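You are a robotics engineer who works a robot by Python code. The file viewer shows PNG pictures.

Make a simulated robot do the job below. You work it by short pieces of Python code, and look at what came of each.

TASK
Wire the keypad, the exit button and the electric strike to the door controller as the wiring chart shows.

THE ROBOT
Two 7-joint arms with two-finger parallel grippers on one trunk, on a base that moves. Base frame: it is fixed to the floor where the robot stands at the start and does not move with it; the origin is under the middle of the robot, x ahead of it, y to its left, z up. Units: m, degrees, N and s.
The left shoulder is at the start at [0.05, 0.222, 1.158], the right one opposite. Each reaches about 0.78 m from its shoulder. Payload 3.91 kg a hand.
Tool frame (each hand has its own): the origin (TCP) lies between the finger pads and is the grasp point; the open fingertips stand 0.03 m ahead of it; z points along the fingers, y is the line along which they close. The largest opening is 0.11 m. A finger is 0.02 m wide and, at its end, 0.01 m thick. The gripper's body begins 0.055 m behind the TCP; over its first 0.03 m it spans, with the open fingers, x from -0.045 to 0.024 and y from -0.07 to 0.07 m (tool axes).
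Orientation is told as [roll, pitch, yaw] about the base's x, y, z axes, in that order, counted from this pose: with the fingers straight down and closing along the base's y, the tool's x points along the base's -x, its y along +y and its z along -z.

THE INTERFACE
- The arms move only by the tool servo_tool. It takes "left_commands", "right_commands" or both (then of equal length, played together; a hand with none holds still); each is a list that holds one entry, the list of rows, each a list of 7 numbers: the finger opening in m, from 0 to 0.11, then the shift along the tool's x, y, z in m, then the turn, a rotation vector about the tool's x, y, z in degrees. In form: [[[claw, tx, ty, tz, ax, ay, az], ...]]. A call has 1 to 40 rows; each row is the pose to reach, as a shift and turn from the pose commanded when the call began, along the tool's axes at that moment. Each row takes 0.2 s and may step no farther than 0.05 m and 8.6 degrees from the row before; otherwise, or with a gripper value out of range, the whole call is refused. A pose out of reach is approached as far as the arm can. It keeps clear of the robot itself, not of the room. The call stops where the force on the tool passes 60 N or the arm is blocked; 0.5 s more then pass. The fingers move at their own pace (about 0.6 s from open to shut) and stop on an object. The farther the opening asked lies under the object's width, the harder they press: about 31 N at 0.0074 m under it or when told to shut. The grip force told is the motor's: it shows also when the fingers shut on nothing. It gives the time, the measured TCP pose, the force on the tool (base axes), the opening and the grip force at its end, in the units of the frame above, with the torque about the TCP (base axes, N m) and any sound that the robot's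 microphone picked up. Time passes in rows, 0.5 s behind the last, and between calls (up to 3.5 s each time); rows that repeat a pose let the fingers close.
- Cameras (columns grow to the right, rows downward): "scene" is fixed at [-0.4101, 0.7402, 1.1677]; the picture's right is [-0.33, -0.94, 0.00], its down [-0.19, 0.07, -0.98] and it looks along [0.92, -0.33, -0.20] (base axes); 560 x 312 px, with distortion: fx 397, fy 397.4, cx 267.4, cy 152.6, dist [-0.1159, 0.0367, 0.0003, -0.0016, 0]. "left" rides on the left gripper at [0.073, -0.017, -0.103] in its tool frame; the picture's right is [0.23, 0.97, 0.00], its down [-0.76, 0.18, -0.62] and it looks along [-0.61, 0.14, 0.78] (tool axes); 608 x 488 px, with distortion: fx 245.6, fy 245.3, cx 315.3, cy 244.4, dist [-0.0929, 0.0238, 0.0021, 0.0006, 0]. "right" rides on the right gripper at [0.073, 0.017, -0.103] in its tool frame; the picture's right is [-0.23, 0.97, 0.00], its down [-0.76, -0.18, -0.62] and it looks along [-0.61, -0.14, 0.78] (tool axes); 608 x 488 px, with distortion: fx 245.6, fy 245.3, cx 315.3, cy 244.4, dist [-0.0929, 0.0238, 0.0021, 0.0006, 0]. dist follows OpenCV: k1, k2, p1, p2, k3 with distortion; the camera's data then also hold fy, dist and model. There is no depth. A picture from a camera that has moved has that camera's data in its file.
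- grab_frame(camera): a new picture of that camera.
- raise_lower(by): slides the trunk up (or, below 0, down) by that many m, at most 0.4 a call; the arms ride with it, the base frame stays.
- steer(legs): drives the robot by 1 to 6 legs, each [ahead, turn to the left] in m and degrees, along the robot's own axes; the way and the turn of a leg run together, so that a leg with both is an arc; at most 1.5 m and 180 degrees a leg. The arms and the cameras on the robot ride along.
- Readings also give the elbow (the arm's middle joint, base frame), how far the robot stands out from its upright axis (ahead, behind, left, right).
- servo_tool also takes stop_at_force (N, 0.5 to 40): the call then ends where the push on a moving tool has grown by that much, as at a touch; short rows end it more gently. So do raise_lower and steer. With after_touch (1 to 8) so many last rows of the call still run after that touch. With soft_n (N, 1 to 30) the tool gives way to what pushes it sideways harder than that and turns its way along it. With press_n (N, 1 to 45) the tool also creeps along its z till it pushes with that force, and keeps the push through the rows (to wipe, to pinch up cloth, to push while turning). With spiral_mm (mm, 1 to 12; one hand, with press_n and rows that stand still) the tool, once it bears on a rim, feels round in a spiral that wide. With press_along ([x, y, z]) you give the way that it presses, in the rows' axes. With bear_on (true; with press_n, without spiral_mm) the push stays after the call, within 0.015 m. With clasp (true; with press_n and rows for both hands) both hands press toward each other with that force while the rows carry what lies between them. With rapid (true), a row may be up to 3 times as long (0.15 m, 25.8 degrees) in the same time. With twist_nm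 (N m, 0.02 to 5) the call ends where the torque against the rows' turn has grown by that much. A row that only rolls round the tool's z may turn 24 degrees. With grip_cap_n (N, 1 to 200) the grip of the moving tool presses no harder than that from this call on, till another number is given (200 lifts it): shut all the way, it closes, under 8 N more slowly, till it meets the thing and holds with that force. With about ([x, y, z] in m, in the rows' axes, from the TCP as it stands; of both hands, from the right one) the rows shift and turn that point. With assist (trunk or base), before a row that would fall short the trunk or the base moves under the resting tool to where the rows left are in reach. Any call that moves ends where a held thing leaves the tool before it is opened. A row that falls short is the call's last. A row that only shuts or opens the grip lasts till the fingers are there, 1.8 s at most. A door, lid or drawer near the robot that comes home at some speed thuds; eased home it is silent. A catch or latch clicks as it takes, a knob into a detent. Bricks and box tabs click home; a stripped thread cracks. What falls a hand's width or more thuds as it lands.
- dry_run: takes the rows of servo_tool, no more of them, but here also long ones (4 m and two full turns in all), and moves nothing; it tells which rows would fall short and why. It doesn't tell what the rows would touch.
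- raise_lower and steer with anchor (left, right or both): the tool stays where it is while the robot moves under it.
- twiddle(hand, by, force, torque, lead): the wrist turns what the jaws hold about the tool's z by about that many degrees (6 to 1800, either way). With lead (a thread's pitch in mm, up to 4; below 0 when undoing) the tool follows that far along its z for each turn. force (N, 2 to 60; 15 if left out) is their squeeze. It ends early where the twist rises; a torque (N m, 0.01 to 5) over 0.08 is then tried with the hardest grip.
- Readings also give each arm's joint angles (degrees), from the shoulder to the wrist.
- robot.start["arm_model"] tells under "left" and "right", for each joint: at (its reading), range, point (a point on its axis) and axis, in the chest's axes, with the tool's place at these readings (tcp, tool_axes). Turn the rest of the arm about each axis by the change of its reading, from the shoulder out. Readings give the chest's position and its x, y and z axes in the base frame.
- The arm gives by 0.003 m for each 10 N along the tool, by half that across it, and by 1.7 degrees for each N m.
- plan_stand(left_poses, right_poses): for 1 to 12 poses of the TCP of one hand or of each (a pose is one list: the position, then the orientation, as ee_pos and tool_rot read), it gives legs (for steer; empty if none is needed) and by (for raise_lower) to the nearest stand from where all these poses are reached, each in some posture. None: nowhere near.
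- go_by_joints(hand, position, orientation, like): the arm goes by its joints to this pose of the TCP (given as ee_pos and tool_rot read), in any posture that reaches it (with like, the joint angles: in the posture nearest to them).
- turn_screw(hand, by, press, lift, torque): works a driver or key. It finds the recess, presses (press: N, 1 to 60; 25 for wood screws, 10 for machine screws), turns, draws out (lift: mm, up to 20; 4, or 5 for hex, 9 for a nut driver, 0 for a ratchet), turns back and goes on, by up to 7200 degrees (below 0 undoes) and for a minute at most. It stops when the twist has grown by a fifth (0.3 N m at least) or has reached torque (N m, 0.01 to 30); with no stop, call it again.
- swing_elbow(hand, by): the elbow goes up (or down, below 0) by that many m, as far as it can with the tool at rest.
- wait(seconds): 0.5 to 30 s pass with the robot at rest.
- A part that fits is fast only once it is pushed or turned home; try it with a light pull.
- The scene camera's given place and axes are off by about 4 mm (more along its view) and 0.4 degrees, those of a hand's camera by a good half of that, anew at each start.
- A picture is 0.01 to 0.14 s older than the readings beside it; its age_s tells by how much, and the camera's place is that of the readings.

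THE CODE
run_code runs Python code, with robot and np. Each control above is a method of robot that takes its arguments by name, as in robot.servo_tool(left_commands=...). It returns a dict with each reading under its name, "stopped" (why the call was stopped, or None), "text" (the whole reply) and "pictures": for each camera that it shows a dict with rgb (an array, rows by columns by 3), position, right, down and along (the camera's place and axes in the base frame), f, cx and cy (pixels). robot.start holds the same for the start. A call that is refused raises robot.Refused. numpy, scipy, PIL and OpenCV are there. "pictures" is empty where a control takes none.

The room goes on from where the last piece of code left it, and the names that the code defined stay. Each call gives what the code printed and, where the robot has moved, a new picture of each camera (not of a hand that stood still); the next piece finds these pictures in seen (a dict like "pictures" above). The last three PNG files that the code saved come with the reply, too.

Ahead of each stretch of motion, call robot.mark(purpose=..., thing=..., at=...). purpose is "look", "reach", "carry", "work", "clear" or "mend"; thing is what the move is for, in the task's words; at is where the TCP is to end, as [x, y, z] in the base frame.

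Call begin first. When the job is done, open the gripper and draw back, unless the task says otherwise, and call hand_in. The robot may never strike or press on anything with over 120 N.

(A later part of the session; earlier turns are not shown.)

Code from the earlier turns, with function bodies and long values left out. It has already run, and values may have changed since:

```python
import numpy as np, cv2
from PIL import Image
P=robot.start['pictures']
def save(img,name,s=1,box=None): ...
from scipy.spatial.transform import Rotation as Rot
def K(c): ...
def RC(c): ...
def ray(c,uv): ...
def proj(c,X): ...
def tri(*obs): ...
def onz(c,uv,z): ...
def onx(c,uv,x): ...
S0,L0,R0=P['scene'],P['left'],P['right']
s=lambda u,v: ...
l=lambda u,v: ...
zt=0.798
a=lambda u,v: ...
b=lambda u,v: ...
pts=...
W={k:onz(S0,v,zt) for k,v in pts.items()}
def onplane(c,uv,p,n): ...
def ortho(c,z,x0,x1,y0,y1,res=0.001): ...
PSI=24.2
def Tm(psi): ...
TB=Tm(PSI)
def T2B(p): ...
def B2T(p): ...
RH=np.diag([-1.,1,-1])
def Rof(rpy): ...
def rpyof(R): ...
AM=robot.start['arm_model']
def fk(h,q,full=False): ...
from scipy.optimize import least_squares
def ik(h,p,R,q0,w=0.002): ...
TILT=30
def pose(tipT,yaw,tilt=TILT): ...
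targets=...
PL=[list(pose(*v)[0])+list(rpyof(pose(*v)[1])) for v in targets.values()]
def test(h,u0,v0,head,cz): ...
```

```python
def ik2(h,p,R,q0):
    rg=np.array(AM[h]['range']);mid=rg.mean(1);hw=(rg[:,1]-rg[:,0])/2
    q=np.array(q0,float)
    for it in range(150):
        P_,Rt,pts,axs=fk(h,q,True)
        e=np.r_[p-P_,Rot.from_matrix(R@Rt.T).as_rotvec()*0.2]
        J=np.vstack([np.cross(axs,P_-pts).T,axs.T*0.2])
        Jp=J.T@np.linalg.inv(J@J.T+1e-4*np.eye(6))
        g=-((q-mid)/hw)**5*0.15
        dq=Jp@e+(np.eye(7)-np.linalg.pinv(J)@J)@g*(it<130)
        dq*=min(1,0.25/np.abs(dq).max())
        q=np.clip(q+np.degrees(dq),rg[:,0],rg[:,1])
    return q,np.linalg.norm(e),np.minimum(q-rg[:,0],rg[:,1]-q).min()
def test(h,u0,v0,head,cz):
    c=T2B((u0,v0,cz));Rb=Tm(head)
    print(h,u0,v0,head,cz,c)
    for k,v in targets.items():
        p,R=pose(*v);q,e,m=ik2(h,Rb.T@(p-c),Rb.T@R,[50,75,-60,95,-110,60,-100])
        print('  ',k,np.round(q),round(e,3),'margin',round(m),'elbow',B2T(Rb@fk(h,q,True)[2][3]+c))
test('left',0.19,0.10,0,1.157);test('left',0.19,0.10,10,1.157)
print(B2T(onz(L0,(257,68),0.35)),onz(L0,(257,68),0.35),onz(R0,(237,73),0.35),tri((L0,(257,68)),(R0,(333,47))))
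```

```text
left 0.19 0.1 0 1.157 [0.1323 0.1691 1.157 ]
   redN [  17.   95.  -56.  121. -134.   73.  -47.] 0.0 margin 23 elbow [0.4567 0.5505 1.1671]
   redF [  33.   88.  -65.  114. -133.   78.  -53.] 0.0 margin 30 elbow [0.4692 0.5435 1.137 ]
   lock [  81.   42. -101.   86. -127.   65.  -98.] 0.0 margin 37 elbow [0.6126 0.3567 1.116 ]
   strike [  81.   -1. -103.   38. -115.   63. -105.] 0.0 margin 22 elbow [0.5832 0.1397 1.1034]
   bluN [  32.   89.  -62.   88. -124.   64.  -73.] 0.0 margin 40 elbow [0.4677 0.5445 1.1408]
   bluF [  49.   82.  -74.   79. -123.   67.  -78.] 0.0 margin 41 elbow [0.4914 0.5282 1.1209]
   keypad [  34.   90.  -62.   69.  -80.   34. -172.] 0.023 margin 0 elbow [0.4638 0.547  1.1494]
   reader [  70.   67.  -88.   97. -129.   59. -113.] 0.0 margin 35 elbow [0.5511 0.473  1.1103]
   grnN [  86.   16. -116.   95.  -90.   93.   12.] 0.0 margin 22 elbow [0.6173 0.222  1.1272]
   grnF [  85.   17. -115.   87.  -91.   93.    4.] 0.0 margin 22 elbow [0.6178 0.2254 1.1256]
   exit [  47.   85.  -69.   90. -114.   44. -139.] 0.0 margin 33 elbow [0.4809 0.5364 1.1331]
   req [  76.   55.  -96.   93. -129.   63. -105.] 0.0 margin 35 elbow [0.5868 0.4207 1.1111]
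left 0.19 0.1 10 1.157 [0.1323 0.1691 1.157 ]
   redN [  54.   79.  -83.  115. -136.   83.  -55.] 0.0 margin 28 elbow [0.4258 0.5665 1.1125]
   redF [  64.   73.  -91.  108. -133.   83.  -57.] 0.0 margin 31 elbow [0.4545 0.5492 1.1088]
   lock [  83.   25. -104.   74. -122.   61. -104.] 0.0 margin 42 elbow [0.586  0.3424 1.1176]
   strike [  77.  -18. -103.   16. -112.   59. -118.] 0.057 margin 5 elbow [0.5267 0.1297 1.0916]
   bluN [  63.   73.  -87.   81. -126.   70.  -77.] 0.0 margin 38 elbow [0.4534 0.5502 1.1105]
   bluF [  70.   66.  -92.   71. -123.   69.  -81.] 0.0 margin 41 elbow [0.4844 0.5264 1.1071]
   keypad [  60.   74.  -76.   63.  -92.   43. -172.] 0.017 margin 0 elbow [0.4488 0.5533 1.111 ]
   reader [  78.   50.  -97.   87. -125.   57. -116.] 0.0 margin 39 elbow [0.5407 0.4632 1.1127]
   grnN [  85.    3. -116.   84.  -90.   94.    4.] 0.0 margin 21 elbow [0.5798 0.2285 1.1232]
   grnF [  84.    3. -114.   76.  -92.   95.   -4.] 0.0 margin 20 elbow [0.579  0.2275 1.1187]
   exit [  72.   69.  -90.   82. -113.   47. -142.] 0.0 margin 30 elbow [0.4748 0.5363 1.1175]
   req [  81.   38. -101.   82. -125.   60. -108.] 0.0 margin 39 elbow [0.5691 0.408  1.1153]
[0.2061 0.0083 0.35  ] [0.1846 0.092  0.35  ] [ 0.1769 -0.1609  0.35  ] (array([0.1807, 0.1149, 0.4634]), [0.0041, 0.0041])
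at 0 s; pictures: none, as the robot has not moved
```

```python
def ik3(h,p,R,q0,ez):
    rg=np.array(AM[h]['range']);q=np.array(q0,float)
    for it in range(60):
        P_,Rt,pts,axs=fk(h,q,True)
        e=np.r_[p-P_,Rot.from_matrix(R@Rt.T).as_rotvec()*0.2,0.3*(ez-pts[3][2])]
        Je=np.zeros(7);Je[:3]=np.cross(axs[:3],pts[3]-pts[:3])[:,2]*0.3
        J=np.vstack([np.cross(axs,P_-pts).T,axs.T*0.2,Je])
        dq=J.T@np.linalg.solve(J@J.T+1e-5*np.eye(7),e);dq*=min(1,0.25/max(1e-9,np.abs(dq).max()))
        q=q+np.degrees(dq)
    return q,np.linalg.norm(e),np.minimum(q-rg[:,0],rg[:,1]-q).min()
def scan(h,u0,v0,head,cz,keys):
    c=T2B((u0,v0,cz));Rb=Tm(head);print(u0,v0,head,cz,c)
    for k in keys:
        p,R=pose(*targets[k]);q=[50,75,-60,95,-110,60,-100]
        for ez in (-0.06,0,0.05,0.1):
            q,e,m=ik3(h,Rb.T@(p-c),Rb.T@R,q,ez);print('  ',k,ez,np.round(q),round(e,3),round(m))
scan('left',0.19,0.10,0,1.157,['keypad'])
scan('left',0.22,0.16,0,1.157,['keypad','strike','grnN','redN'])
scan('left',0.24,0.17,0,1.157,['keypad','strike','grnN','redN'])
```

```text
0.19 0.1 0 1.157 [0.1323 0.1691 1.157 ]
   keypad -0.06 [ -21.   78.   11.   69.  -98.   47. -178.] 0.0 -6
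   keypad 0 [ -19.   92.  -11.   69.  -76.   32. -179.] 0.0 -7
   keypad 0.05 [ -39.  106.  -14.   69.  -38.   20. -198.] 0.0 -26
   keypad 0.1 [ -53.  124.  -27.   70.   48.   19. -260.] 0.012 -88
0.22 0.16 0 1.157 [0.1351 0.2361 1.157 ]
   keypad -0.06 [ -40.   76.   28.   88. -111.   48. -160.] 0.0 12
   keypad 0 [-110.   85.   83.   88. -101.   35. -154.] 0.0 -44
   keypad 0.05 [-191.   78.  150.   88.  -91.   22. -151.] 0.0 -125
   keypad 0.1 [-216.   61.  153.   88.  -32.    4. -191.] 0.0 -150
   strike -0.06 [  81.  -24. -167.   10.  -45.   56. -116.] 0.002 -20
   strike 0 [  90.  -25. -176.   25.  -35.   47. -111.] 0.011 -29
   strike 0.05 [  95.  -25. -177.   32.  -35.   43. -108.] 0.023 -30
   strike 0.1 [  97.  -29. -186.   38.  -22.   38. -111.] 0.036 -39
   grnN -0.06 [  80.    6. -108.   85.  -92.   99.   14.] 0.0 16
   grnN 0 [  92.   -0. -125.   85.  -77.   85.   13.] 0.0 22
   grnN 0.05 [ 103.  -10. -140.   85.  -59.   71.    7.] 0.0 7
   grnN 0.1 [ 114.  -27. -159.   86.  -31.   55.   -9.] 0.012 -12
   redN -0.06 [ -17.   80.  -16.  129. -142.   92.  -45.] 0.0 15
   redN 0 [ 113.   83. -153.  129. -135.   82.  -34.] 0.0 -6
   redN 0.05 [ 129.   70. -176.  129. -131.   71.  -23.] 0.0 -29
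   redN 0.1 [ 128.   51. -186.  129. -129.   56.   -9.] 0.0 -39
0.24 0.17 0 1.157 [0.1492 0.2534 1.157 ]
   keypad -0.06 [ -49.   73.   36.   94. -114.   49. -156.] 0.0 16
   keypad 0 [-102.   82.   75.   94. -107.   36. -148.] 0.0 -36
   keypad 0.05 [-174.   78.  135.   94. -101.   24. -142.] 0.0 -108
   keypad 0.1 [-206.   64.  149.   94.  -95.    7. -133.] 0.0 -140
   strike -0.06 [  79.  -20. -111.   16. -106.   63. -108.] 0.0 3
   strike 0 [  91.  -30. -187.   27.  -23.   46. -111.] 0.01 -40
   strike 0.05 [  96.  -31. -187.   35.  -23.   41. -109.] 0.025 -40
   strike 0.1 [ 101.  -30. -181.   39.  -31.   37. -103.] 0.062 -34
   grnN -0.06 [  80.    3. -109.   86.  -90.   99.   17.] 0.0 16
   grnN 0 [  92.   -3. -125.   86.  -75.   84.   15.] 0.0 20
   grnN 0.05 [ 103.  -13. -139.   86.  -58.   71.    9.] 0.0 8
   grnN 0.1 [ 115.  -30. -158.   86.  -29.   55.   -7.] 0.011 -11
   redN -0.06 [ -15.   80.  -20.  132. -143.   94.  -41.] 0.0 12
   redN 0 [ 110.   82. -153.  132. -137.   84.  -29.] 0.0 -6
   redN 0.05 [ 126.   68. -175.  132. -133.   73.  -18.] 0.0 -28
   redN 0.1 [ 126.   48. -185.  132. -131.   57.   -3.] 0.0 -38
at 0 s; pictures: none, as the robot has not moved
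```

```python
def best(h,u0,v0,head,cz,keys):
    c=T2B((u0,v0,cz));Rb=Tm(head);print(u0,v0,head,cz,c)
    for k in keys:
        p,R=pose(*targets[k]);res=[]
        for ez in (-0.14,-0.1,-0.07,-0.04):
            q,e,m=ik3(h,Rb.T@(p-c),Rb.T@R,[70,55,-90,95,-120,60,-100],ez)
            if e<1e-3: res.append((m,ez,q))
        if res:
            m,ez,q=max(res,key=lambda r:r[0]);print('  ',k,ez,np.round(q),round(m),[round(r[0]) for r in res])
        else: print('  ',k,'none')
for st in [(0.23,0.15,0,1.157),(0.22,0.17,-8,1.157),(0.22,0.19,-15,1.157),(0.25,0.13,5,1.157)]:
    best('left',*st,['keypad','strike','grnN','redN','bluF','lock'])
```

```text
0.23 0.15 0 1.157 [0.1483 0.2311 1.157 ]
   keypad -0.07 [ -43.   72.   33.   89. -112.   50. -162.] 10 [1, 6, 10, 8]
   strike -0.07 [  76.  -11.  -92.   30. -127.   68. -106.] 12 [6, 12, 10]
   grnN -0.04 [  84.    6. -114.   89.  -87.   94.   17.] 21 [-2, 7, 14, 21]
   redN -0.04 [ -33.   84.   -3.  130. -141.   89.  -43.] 14 [10, 14, 14, 14]
   bluF -0.04 [  21.   83.  -46.   95. -129.   75.  -67.] 35 [16, 24, 30, 35]
   lock -0.04 [  82.   35. -103.   90. -128.   70.  -89.] 36 [17, 25, 30, 36]
0.22 0.17 -8 1.157 [0.131  0.2452 1.157 ]
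   keypad -0.1 [ -49.   60.   48.   92. -117.   56. -165.] 7 [1, 7, 6, -6]
   strike -0.07 [  77.   -0.  -91.   38. -127.   71. -101.] 23 [-39, 15, 23, 21]
   grnN -0.04 [  84.   13. -113.   91.  -87.   94.   19.] 21 [-2, 7, 14, 21]
   redN -0.1 [ -50.   62.   21.  133. -150.   98.  -54.] 11 [8, 11, 9, -2]
   bluF -0.07 [ -40.   74.   22.   98. -135.   81.  -71.] 26 [16, 23, 26, 13]
   lock -0.04 [  81.   44. -102.   93. -129.   71.  -87.] 35 [17, 25, 30, 35]
0.22 0.19 -15 1.157 [0.1228 0.2635 1.157 ]
   keypad -0.1 [ -59.   51.   58.   96. -118.   56. -165.] 7 [2, 7, -2, -12]
   strike -0.07 [  76.    9.  -91.   46. -128.   73.  -96.] 32 [-8, 20, 32, 31]
   grnN -0.04 [  84.   19. -113.   94.  -86.   93.   23.] 22 [-1, 8, 15, 22]
   redN -0.1 [ -59.   54.   29.  136. -152.   98.  -54.] 7 [6, 7, -1, -10]
   bluF -0.1 [ -49.   61.   37.  102. -141.   86.  -75.] 17 [15, 17, 7, -5]
   lock -0.04 [  80.   52. -100.   97. -131.   73.  -84.] 33 [17, 24, 29, 33]
0.25 0.13 5 1.157 [0.1747 0.2211 1.157 ]
   keypad -0.04 [ -44.   81.   27.   89. -106.   43. -161.] 11 [-1, 4, 8, 11]
   strike -0.07 [  76.  -12.  -94.   38. -127.   70. -102.] 11 [-39, 11, 11, 10]
   grnN -0.04 [  84.    2. -115.   92.  -88.   94.   18.] 21 [-2, 7, 14, 21]
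   redN -0.04 [ -10.   85.  -27.  131. -142.   88.  -44.] 13 [9, 13, 13, 13]
   bluF -0.04 [  44.   82.  -69.   95. -130.   74.  -68.] 34 [16, 24, 29, 34]
   lock -0.04 [  82.   32. -104.   92. -129.   70.  -89.] 35 [17, 25, 30, 35]
at 0 s; pictures: none, as the robot has not moved
```

```python
goal=T2B((0.235,0.145,0));d=goal[:2]-np.array([0.0043,-0.0009]);ang=np.degrees(np.arctan2(d[1],d[0]));print(goal,ang,np.linalg.norm(d))
robot.mark(purpose='reach',thing='red lead (drive up to the table)',at=[float(goal[0]+0.193),float(goal[1]+0.28),1.146])
r=robot.steer(legs=[[0,float(ang)],[float(np.linalg.norm(d)),0],[0,float(-ang)]])
print(r['text'])
```

```text
[0.1549 0.2286 0.    ] 56.723887888588784 0.2744968853412589
time: 7.2
left_ee_pos: [0.3513, 0.5076, 1.1466]
left_tool_rot: [0.0, 0.0, -0.6]
left_contact_force: [-0.3, 0.4, 0.1]
left_moment: [0.02, 0.0, -0.01]
left_gripper_width: 0.11
left_grip_force: 0.1
left_joint angles: [25.8, 112.2, 17.9, 140.1, -41.9, 99.7, -127.2]
left_elbow: [0.1731, 0.7263, 1.2738]
right_ee_pos: [0.4267, 0.2795, 1.0907]
right_tool_rot: [0.0, 0.0, -0.5]
right_contact_force: [-0.3, -0.8, 0.0]
right_moment: [-0.03, 0.01, -0.02]
right_gripper_width: 0.1097
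right_grip_force: 0.0
right_joint angles: [96.3, 2.1, -70.9, 108.3, -77.5, 106.2, -70.9]
right_elbow: [0.4924, 0.0128, 1.1954]
trunk travel left (down, up): [-0.4, 0.082]
robot x, y, heading: [0.1473, 0.2287, -0.6]
stands out: [0.406, 0.293, 0.567, 0.293]
chest position: [0.1517, 0.2304, 1.1572]
chest axes: [[0.9999, -0.0104, 0.0], [0.0104, 0.9999, 0.0001], [0.0, -0.0001, 1.0]]
at 7 s; pictures: scene, right, left
```

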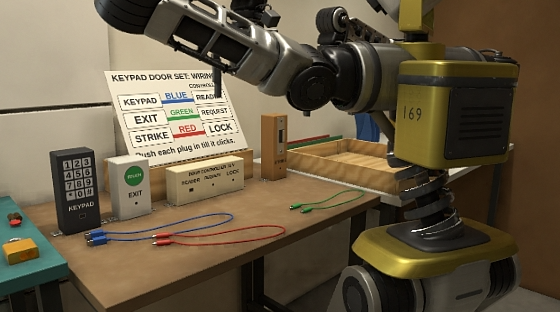

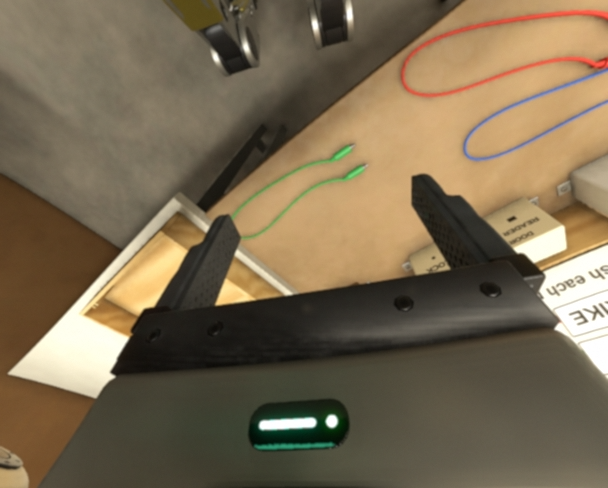

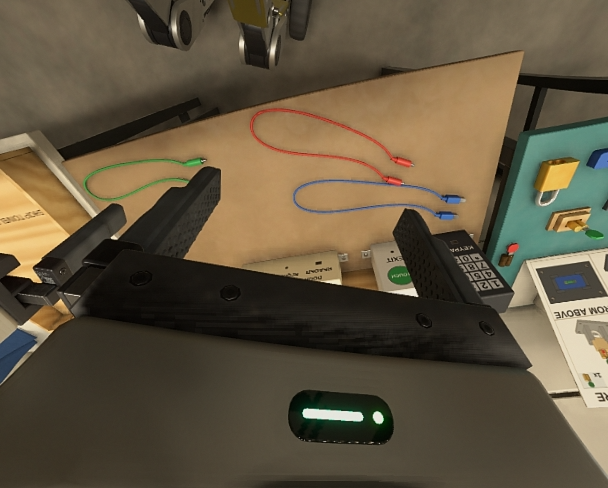

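```python
L1,R1,S1=seen['left'],seen['right'],seen['scene']
def avg(cam,n=4):
    cs=[robot.grab_frame(camera=cam)['pictures'][cam] for i in range(n)]
    c=dict(cs[-1]);c['rgb']=np.mean([x['rgb'].astype(float) for x in cs],0).round().astype(np.uint8);return c
L1=avg('left');R1=avg('right',3)
def zoom(c,box,sc,name,marks=None,step=10,gain=1.0):
    img=c['rgb'][box[1]:box[3],box[0]:box[2]]
    if gain!=1: img=(255*(img/255.)**(1/gain)).astype(np.uint8)
    im=cv2.resize(np.ascontiguousarray(img),None,fx=sc,fy=sc,interpolation=cv2.INTER_CUBIC)
    f=lambda u,v:(int(round((u-box[0]+.5)*sc-.5)),int(round((v-box[1]+.5)*sc-.5)))
    for u in range(-(-box[0]//step)*step,box[2],step):
        x=f(u,0)[0];cv2.line(im,(x,0),(x,8),(255,255,0),1);cv2.putText(im,str(u),(x-12,20),0,0.4,(255,255,0),1)
    for v in range(-(-box[1]//step)*step,box[3],step):
        y=f(0,v)[1];cv2.line(im,(0,y),(8,y),(255,255,0),1);cv2.putText(im,str(v),(10,y+4),0,0.4,(255,255,0),1)
    if marks is not None:
        for m in marks: cv2.drawMarker(im,f(*m),(255,0,255),cv2.MARKER_CROSS,9,1)
    Image.fromarray(im).save(name)
    return lambda x,y:(box[0]+(x+.5)/sc-.5,box[1]+(y+.5)/sc-.5)
z1=zoom(L1,(370,140,490,260),10,'a.png');z0=zoom(L0,(430,220,520,310),12,'b.png');z2=zoom(L1,(160,140,340,290),7,'c.png')
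```

```text
at 7 s; pictures: a.png, b.png, c.png
```

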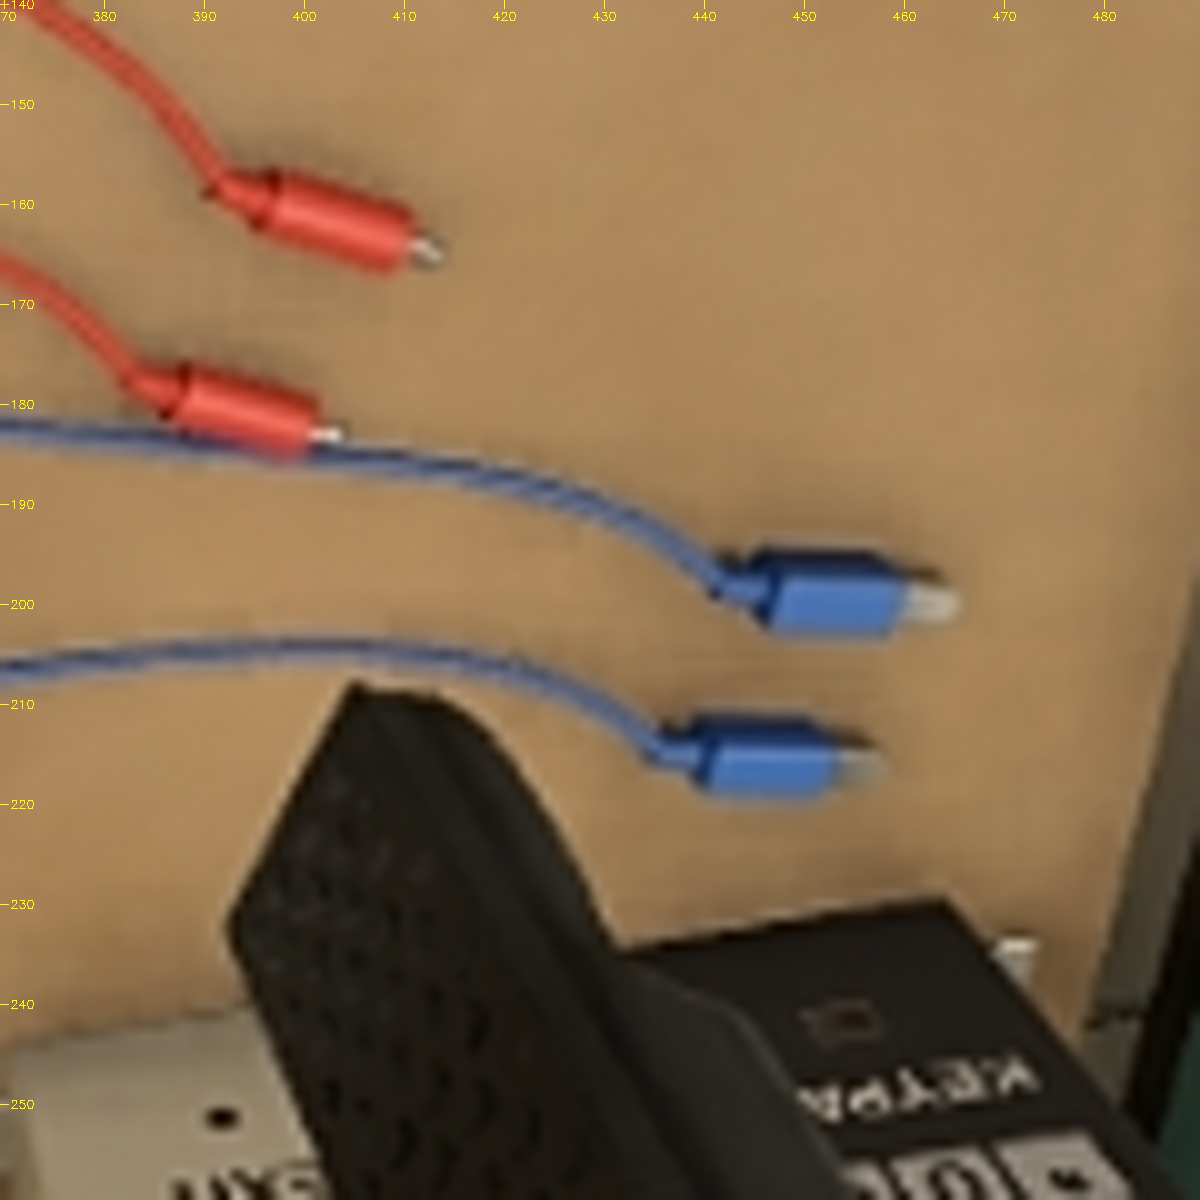

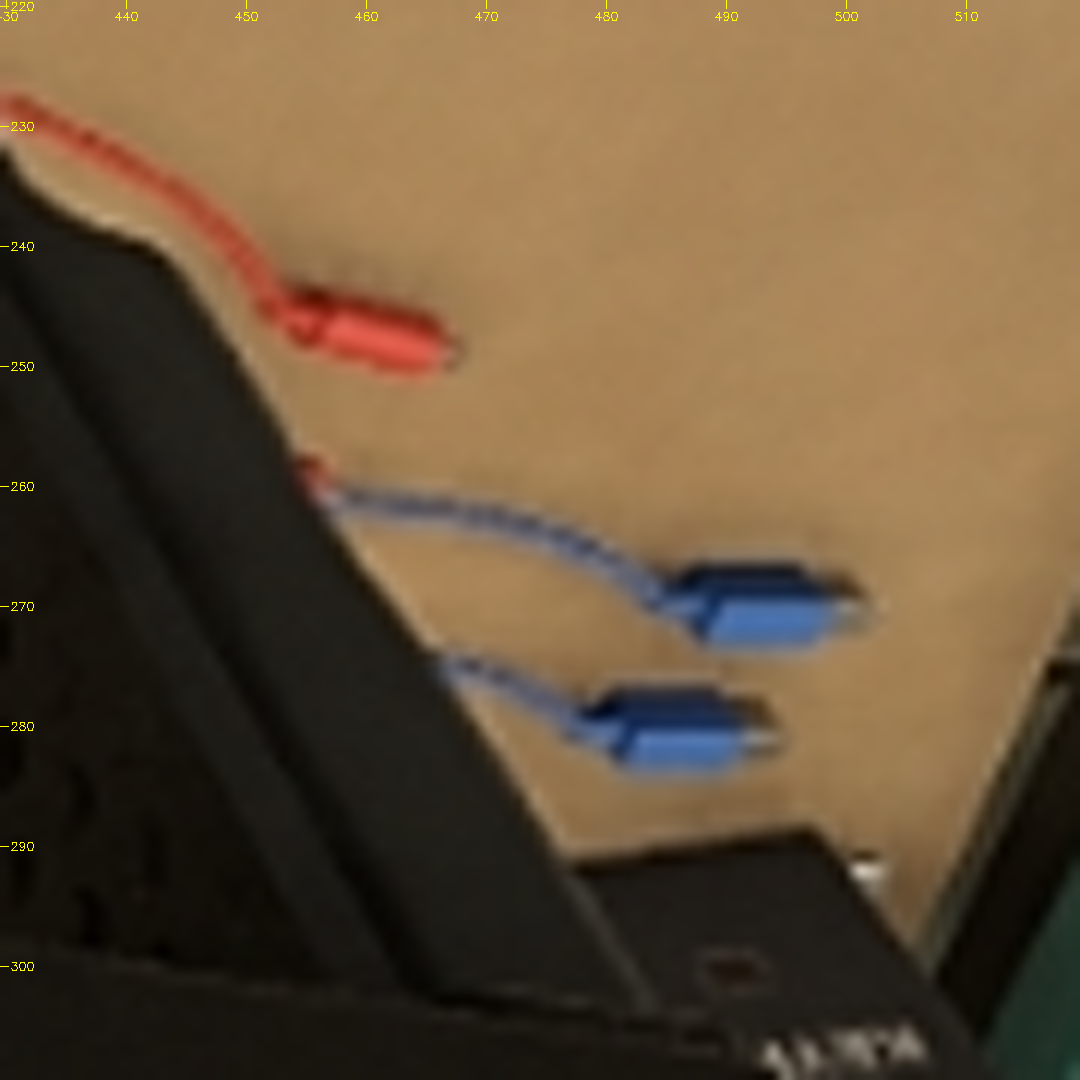

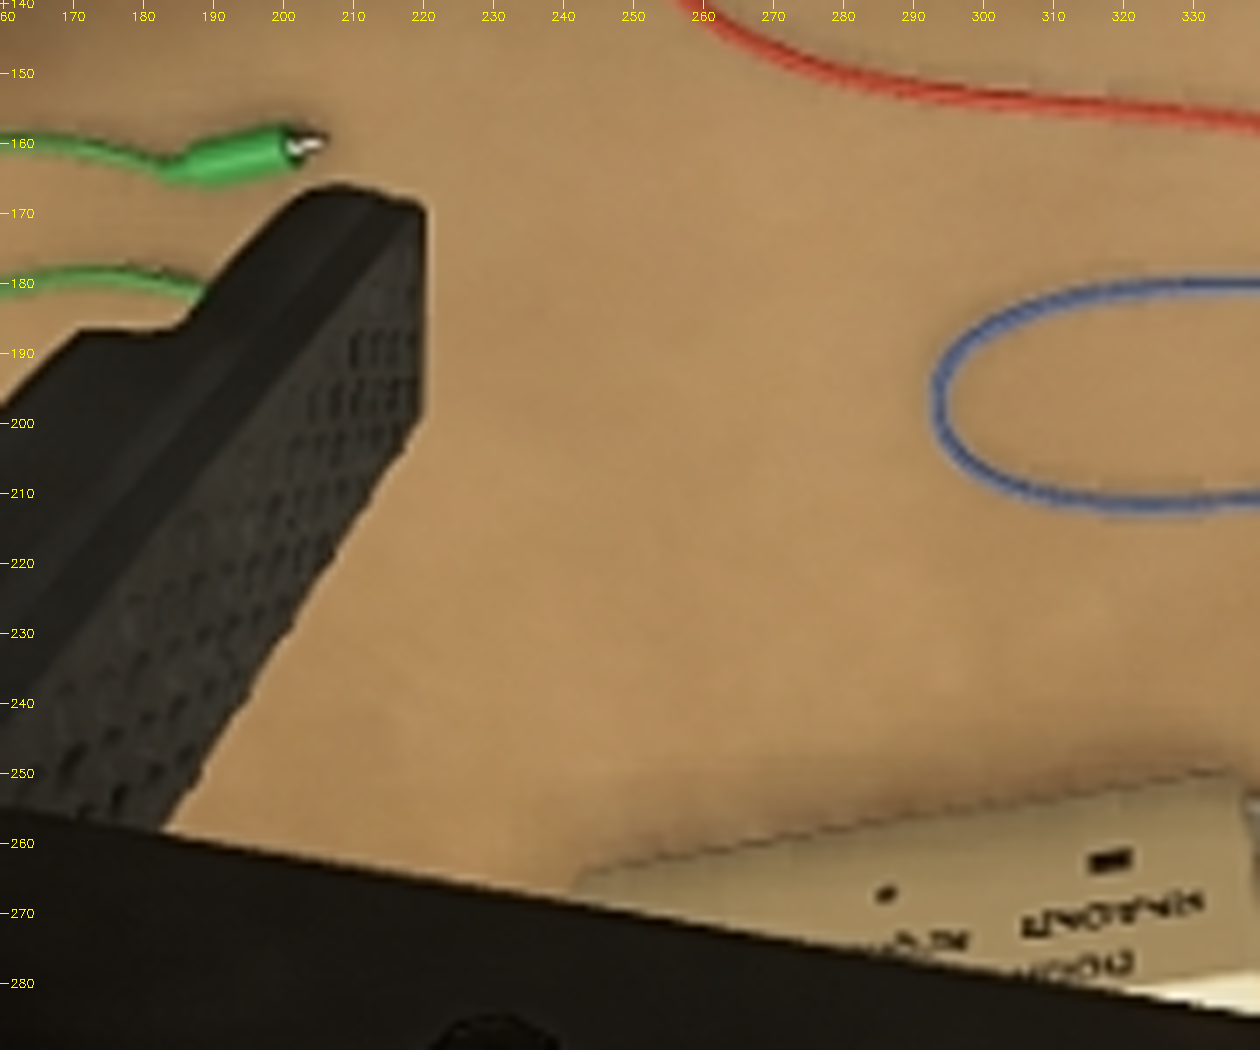

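```python
def show(n,*o):
    X,e=tri(*o);print(n,X,'T',B2T(X),e);return X
show('redN',(L1,z1(337,222)),(L0,z0(380,337)))
show('bluN',(L1,z1(828,595)),(L0,z0(755,607)))
show('bluF',(L1,z1(762,758)),(L0,z0(678,730)))
show('kp',(L1,z1(843,1020)),(L0,z0(730,972)))
show('kp-bracket',(L1,z1(1015,945)),(L0,z0(865,872)))
show('kp corner',(L1,z1(945,900)),(L0,z0(812,828)))
show('exit',(L1,z1(221,1117)),(S0,a(770,505)))
show('reader',(L1,z2(1110,860)),(S0,a(1210,398)))
show('req',(L1,z2(886,894)),(S0,a(1385,356)))
show('grnN',(L1,z2(238,156)),(L0,l(414,348)))
for n,p in [('rN rear',(270,203)),('rN front',(405,243)),('rN tip',(440,253)),('rF rear',(182,395)),('rF front',(308,428)),('rF tip',(343,435)),('bl cable',(240,447)),('bN rear',(765,592)),('bN front',(895,597)),('bN tip',(955,598))]:
    X=onz(L1,z1(*p),0.806 if n!='bl cable' else 0.801);print(n,X,B2T(X))
save(ortho(L1,0.805,0.25,0.8,0.0,1.0,0.0007),'o1.png')
```

```text
redN [0.3949 0.6834 0.8109] T [0.6403 0.4615 0.8109] [0.0004, 0.0004]
bluN [0.4437 0.8177 0.8084] T [0.7399 0.5639 0.8084] [0.0003, 0.0003]
bluF [0.4817 0.8248 0.8093] T [0.7775 0.5548 0.8093] [0.0004, 0.0004]
kp [0.5252 0.8562 0.8388] T [0.83   0.5657 0.8388] [0.0007, 0.0007]
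kp-bracket [0.5167 0.9137 0.8054] T [0.8458 0.6216 0.8054] [0.0017, 0.0017]
kp corner [0.5111 0.8949 0.8001] T [0.833  0.6068 0.8001] [0.0005, 0.0005]
exit [0.5821 0.7359 0.8408] T [0.8326 0.4326 0.8408] [0.0042, 0.0042]
reader [0.6495 0.5855 0.8419] T [0.8324 0.2678 0.8419] [0.0052, 0.0052]
req [0.6799 0.517  0.8425] T [0.8321 0.1928 0.8425] [0.0056, 0.0056]
grnN [0.4788 0.3041 0.8096] T [0.5614 0.0811 0.8096] [0.0001, 0.0001]
rN rear [0.3961 0.6716 0.806 ] [0.6366 0.4502 0.806 ]
rN front [0.3971 0.6996 0.806 ] [0.649  0.4753 0.806 ]
rN tip [0.3973 0.7069 0.806 ] [0.6522 0.4819 0.806 ]
rF rear [0.4357 0.6702 0.806 ] [0.6721 0.4327 0.806 ]
rF front [0.4363 0.6971 0.806 ] [0.6837 0.457  0.806 ]
rF tip [0.436  0.7045 0.806 ] [0.6865 0.4639 0.806 ]
bl cable [0.4451 0.6878 0.801 ] [0.6879 0.4449 0.801 ]
bN rear [0.447  0.8061 0.806 ] [0.7382 0.552  0.806 ]
bN front [0.4413 0.834  0.806 ] [0.7444 0.5798 0.806 ]
bN tip [0.4384 0.8469 0.806 ] [0.747  0.5928 0.806 ]
at 7 s; pictures: o1.png
```

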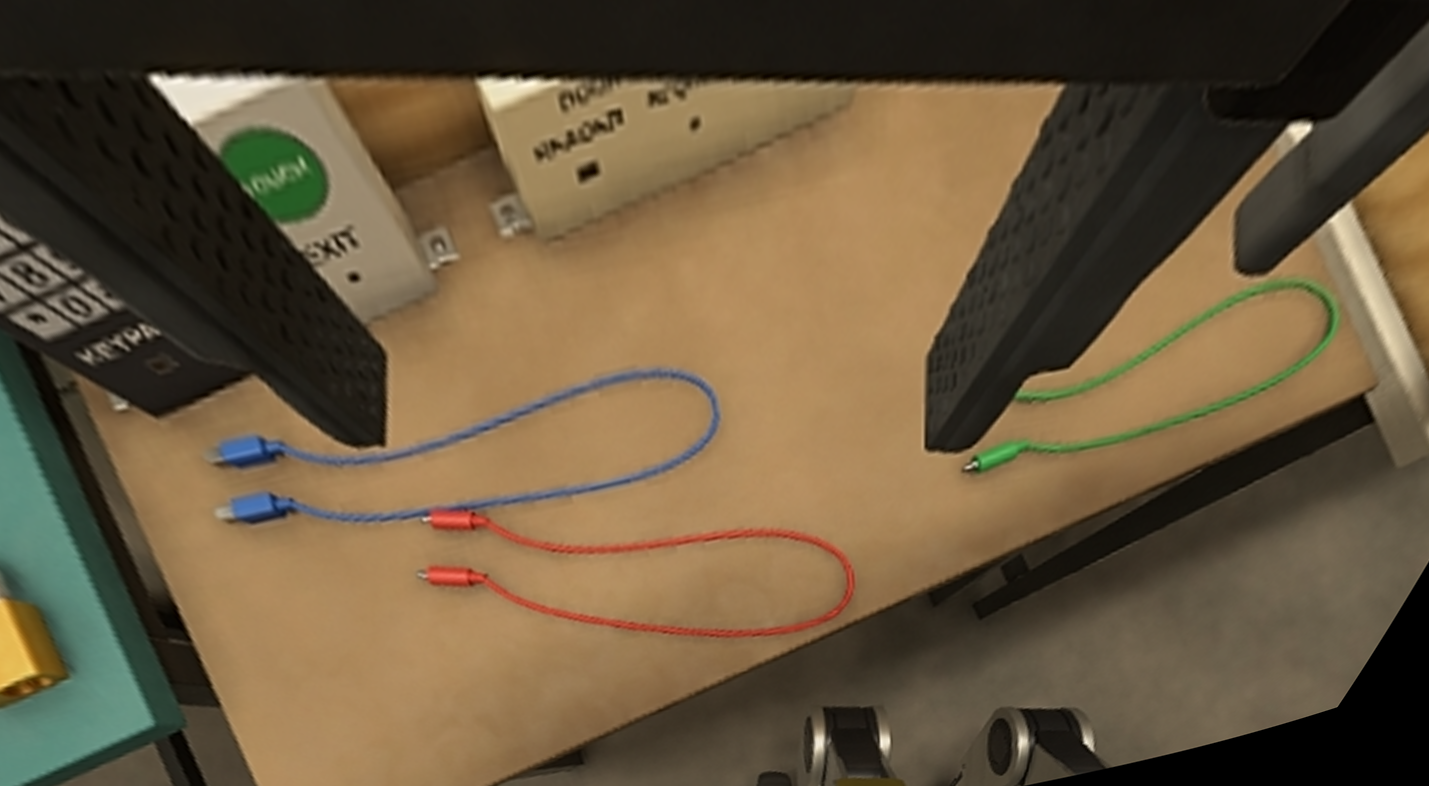

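```python
from scipy.interpolate import CubicSpline, PchipInterpolator
from scipy.spatial.transform import RotationSpline, Slerp
ST={'r':r}
def cur(h='left'):
    r=ST['r'];return np.array(r[h+'_ee_pos']),Rof(r[h+'_tool_rot']),r[h+'_gripper_width']
CAM={'left':(np.array([0.073,-0.017,-0.103]))}
p,R,_=cur();
Lt=dict(L1);Lt['position']=R.T@(L1['position']-p)
for k in ('right','down','along'): Lt[k]=R.T@L1[k]
print(Lt['position'],RC(Lt))
for n,uv in [('rail f L',(122,250)),('rail f R',(490,305)),('rail b L',(75,318)),('rail b R',(530,368))]:
    print(n,onplane(Lt,uv,np.array([0,0,-0.055]),np.array([0,0,1.])),onplane(Lt,uv,np.array([0.02,0,0]),np.array([1,0,0.])))
for n,uv,y in [('f- rear',z2(427,203),-0.055),('f- front',z2(424,412),-0.055),('f+ rear',z1(355,682),0.055),('f+ front',z1(226,922),0.055)]:
    print(n,onplane(Lt,uv,np.array([0,y,0]),np.array([0,1.,0])))
def mkrows(h,wps,claw,vmax=0.04,wmax=7.0,n=None,hold=0,clawspan=(0,1)):
    # wps: list of (pos,R) in base frame; claw: (from,to) or one number
    p0,R0_,w0=cur(h)
    ps=np.array([p0]+[w[0] for w in wps]);rv=np.array([np.zeros(3)]+[Rot.from_matrix(R0_.T@w[1]).as_rotvec() for w in wps])
    seg=np.maximum(np.linalg.norm(np.diff(ps,axis=0),axis=1)/vmax,np.degrees(np.linalg.norm(np.diff(rv,axis=0),axis=1))/wmax)+1e-6
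    t=np.r_[0,np.cumsum(seg)]
    fp=PchipInterpolator(t,ps);fr=PchipInterpolator(t,rv)
    N=n or max(2,int(np.ceil(t[-1]*1.2))+1)
    while True:
        x=np.arange(N+1)/N;vel=np.minimum(1,np.minimum(np.arange(N)+0.7,N-np.arange(N)-0.5)/2.2);s_=np.r_[0,np.cumsum(vel)];s_/=s_[-1]
        P_=fp(s_*t[-1]);Q=fr(s_*t[-1]);RQ=Rot.from_rotvec(Q)
        if np.linalg.norm(np.diff(P_,axis=0),axis=1).max()<0.048 and max(np.degrees((RQ[:-1].inv()*RQ[1:]).magnitude()).max(),np.degrees(np.linalg.norm(np.diff(Q,axis=0),axis=1)).max())<8.4: break
        N+=1
    c0,c1=(claw,claw) if np.isscalar(claw) else claw
    cw=np.interp(x,clawspan,[c0,c1])
    rows=[[float(cw[i])]+list(map(float,R0_.T@(P_[i]-p0)))+list(map(float,np.degrees(Q[i]))) for i in range(1,N+1)]
    return rows+[rows[-1]]*hold
def brief(r,h='left'):
    print('t',r['time'],'stopped',r['stopped'],'pos',r[h+'_ee_pos'],'rot',r[h+'_tool_rot'],'F',r[h+'_contact_force'],'M',r[h+'_moment'],'w',r[h+'_gripper_width'],'gf',r[h+'_grip_force'],'q',r[h+'_joint angles'],'elbow',r[h+'_elbow'],'chest',r['chest position'])
    known=('time','left_','right_','trunk','robot x','stands','chest')
    ex=[ln for ln in r['text'].split('\n') if not ln.startswith(known)]
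    if ex: print('  >>',ex)
def go(rows,**kw):
    r=robot.servo_tool(left_commands=[rows],**kw);ST['r']=r;brief(r);return r
def tippose(tip,yaw,tilt=TILT,roll=0):
    R=Rof([0,0,yaw])@RH@Rot.from_euler('x',roll,degrees=True).as_matrix()@Rof([0,-tilt,0]);return np.array(tip)-0.03*R[:,2],R
pre=tippose((0.396,0.682,0.808+0.05),88)
rowsL=mkrows('left',[pre],(0.11,0.032),hold=0)
rowsR=mkrows('right',[(np.array([0.39,-0.04,1.10]),Rof([0,0,0]))],0.11,n=len(rowsL))
print(len(rowsL),len(rowsR),pre[0],rpyof(pre[1]))
print(robot.dry_run(left_commands=[rowsL],right_commands=[rowsR])['text'])
```

```text
[ 0.0734 -0.0168 -0.1037] [[ 0.2285 -0.7602 -0.6082]
 [ 0.9736  0.1787  0.1424]
 [ 0.0004 -0.6247  0.7809]]
rail f L [ 0.0216 -0.059  -0.055 ] [ 0.02   -0.0603 -0.0535]
rail f R [ 0.0237  0.055  -0.055 ] [ 0.02    0.0603 -0.0514]
rail b L [-0.0188 -0.0869 -0.055 ] [ 0.02   -0.0574 -0.0755]
rail b R [-0.0149  0.1103 -0.055 ] [ 0.02    0.0601 -0.0742]
f- rear [ 0.015  -0.055   0.0214]
f- front [-0.0031 -0.055   0.0209]
f+ rear [0.0119 0.055  0.0283]
f+ front [-0.0075  0.055   0.0289]
17 17 [0.3955 0.667  0.884 ] [  0. -30.  88.]
left hand would fall short: row 3, 4, 5, 6, 7, 8, 9, 10, 11, 12, 13, 14, 15, 16, 17 (row 3: joint 4 at its end (1 is at the shoulder); short by 0.011 m and 3.0 degrees; another posture of the arm reaches the last pose; with assist the robot looks for a place from which the rows are in reach)
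at 7 s; pictures: scene
```

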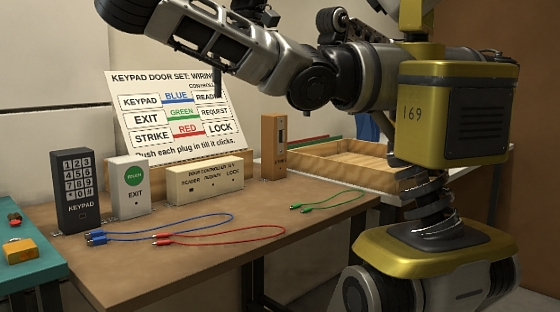

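```python
for via in [(np.array([0.47,0.57,1.03]),Rof([0,-12,35])),(np.array([0.48,0.60,1.0]),Rof([0,-15,45]))]:
    rowsL=mkrows('left',[via,pre],(0.11,0.032))
    print(len(rowsL),robot.dry_run(left_commands=[rowsL])['text'])
c=np.array(r['chest position']);Rb=np.array(r['chest axes']).T
for ez in (-0.08,-0.04,0,0.04,0.08):
    print(ez,ik3('left',Rb.T@(pre[0]-c),Rb.T@pre[1],[20,100,-30,130,-130,80,-60],ez))
```

```text
18 every row is in reach
18 every row is in reach
-0.08 (array([ 136.236 ,  109.7008, -157.0495,  137.8334, -140.6135,  103.5971,  -55.8594]), np.float64(2.319086396872226e-16), np.float64(-10.049492476408972))
-0.04 (array([ 120.7096,  101.8694, -145.8525,  137.8309, -136.2051,   97.5645,  -48.9494]), np.float64(2.1392778631976448e-16), np.float64(1.1475034674386393))
0 (array([  72.5557,   96.3854, -102.0315,  137.8243, -132.5435,   90.9783,  -42.4917]), np.float64(2.0690868447393623e-16), np.float64(6.175707484481194))
0.04 (array([   6.5719,   99.9468,  -40.5794,  137.8193, -129.5182,   83.706 ,  -36.1614]), np.float64(1.9878730048805191e-16), np.float64(6.180740504653215))
0.08 (array([ -15.4306,  108.7561,  -23.5722,  137.819 , -127.0916,   75.4558,  -29.543 ]), np.float64(1.59696383217676e-16), np.float64(6.1810145418092475))
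at 7 s; pictures: scene
```

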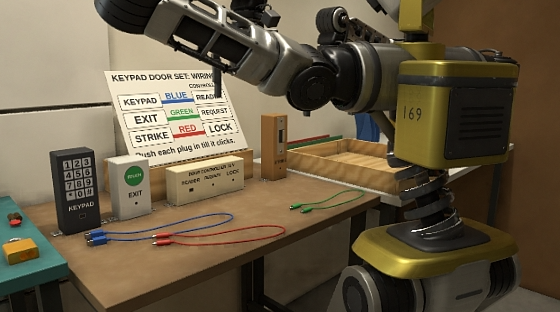

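```python
via=(np.array([0.47,0.57,1.03]),Rof([0,-12,35]))
rowsL=mkrows('left',[via,pre],(0.11,0.032))
rowsR=mkrows('right',[(np.array([0.39,-0.04,1.10]),Rof([0,0,0]))],0.11,n=len(rowsL))
d=robot.dry_run(left_commands=[rowsL],right_commands=[rowsR])['text'];print(d)
if 'every row' in d:
    robot.mark(purpose='reach',thing='red lead, first plug',at=pre[0].tolist())
    r=go(rowsL,right_commands=[rowsR]);brief(r,'right')
    L2=avg('left');rL2=r
```

```text
every row is in reach
t 11.2 stopped None pos [0.3953, 0.6674, 0.883] rot [0.3, -29.8, 87.8] F [0.2, -0.8, 0.1] M [0.03, 0.0, -0.01] w 0.0321 gf 0.2 q [-9.1, 104.9, -28.0, 137.6, -127.9, 78.8, -32.5] elbow [0.2343, 0.7425, 1.2202] chest [0.1518, 0.2306, 1.1572]
  >> ["left joints allow a turn about the tool's z of: [170.0, -210.0]", "right joints allow a turn about the tool's z of: [280.0, -60.0]"]
t 11.2 stopped None pos [0.3884, -0.04, 1.1001] rot [0.1, -0.1, -0.1] F [-0.1, 0.0, -0.5] M [-0.03, 0.0, 0.0] w 0.1097 gf 0.0 q [98.4, 77.9, -61.7, 140.3, -59.3, 110.6, -111.8] elbow [0.2753, -0.2792, 1.1779] chest [0.1518, 0.2306, 1.1572]
  >> ["left joints allow a turn about the tool's z of: [170.0, -210.0]", "right joints allow a turn about the tool's z of: [280.0, -60.0]"]
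at 11 s; pictures: scene, right, left
```

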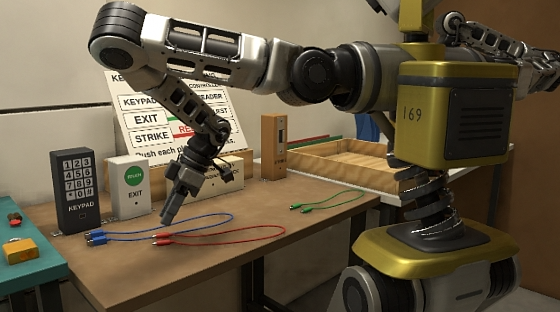

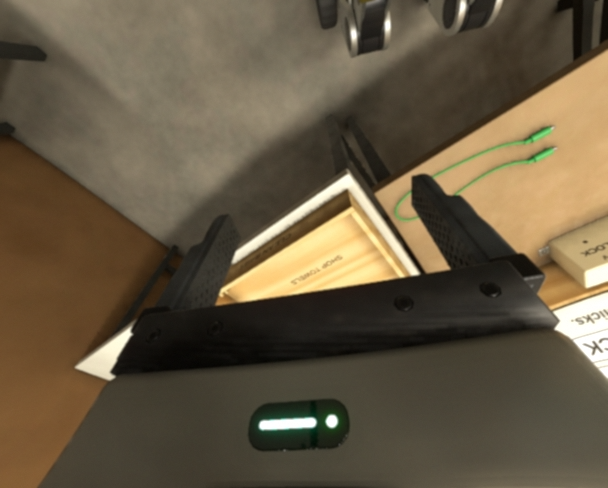

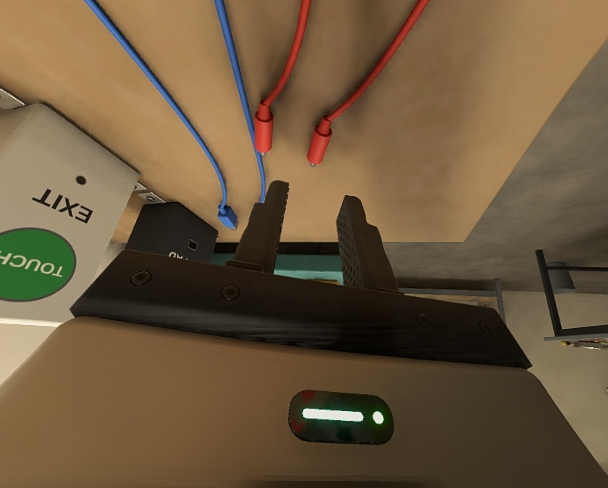

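```python
R2=seen['right']
z3=zoom(L2,(235,85,375,245),8,'a.png',gain=1.3);z4=zoom(L2,(0,80,250,270),5,'b.png',gain=1.5)
save(seen['scene']['rgb'],'s.png',7,(110,100,280,260))
```

```text
at 11 s; pictures: a.png, b.png, s.png
```

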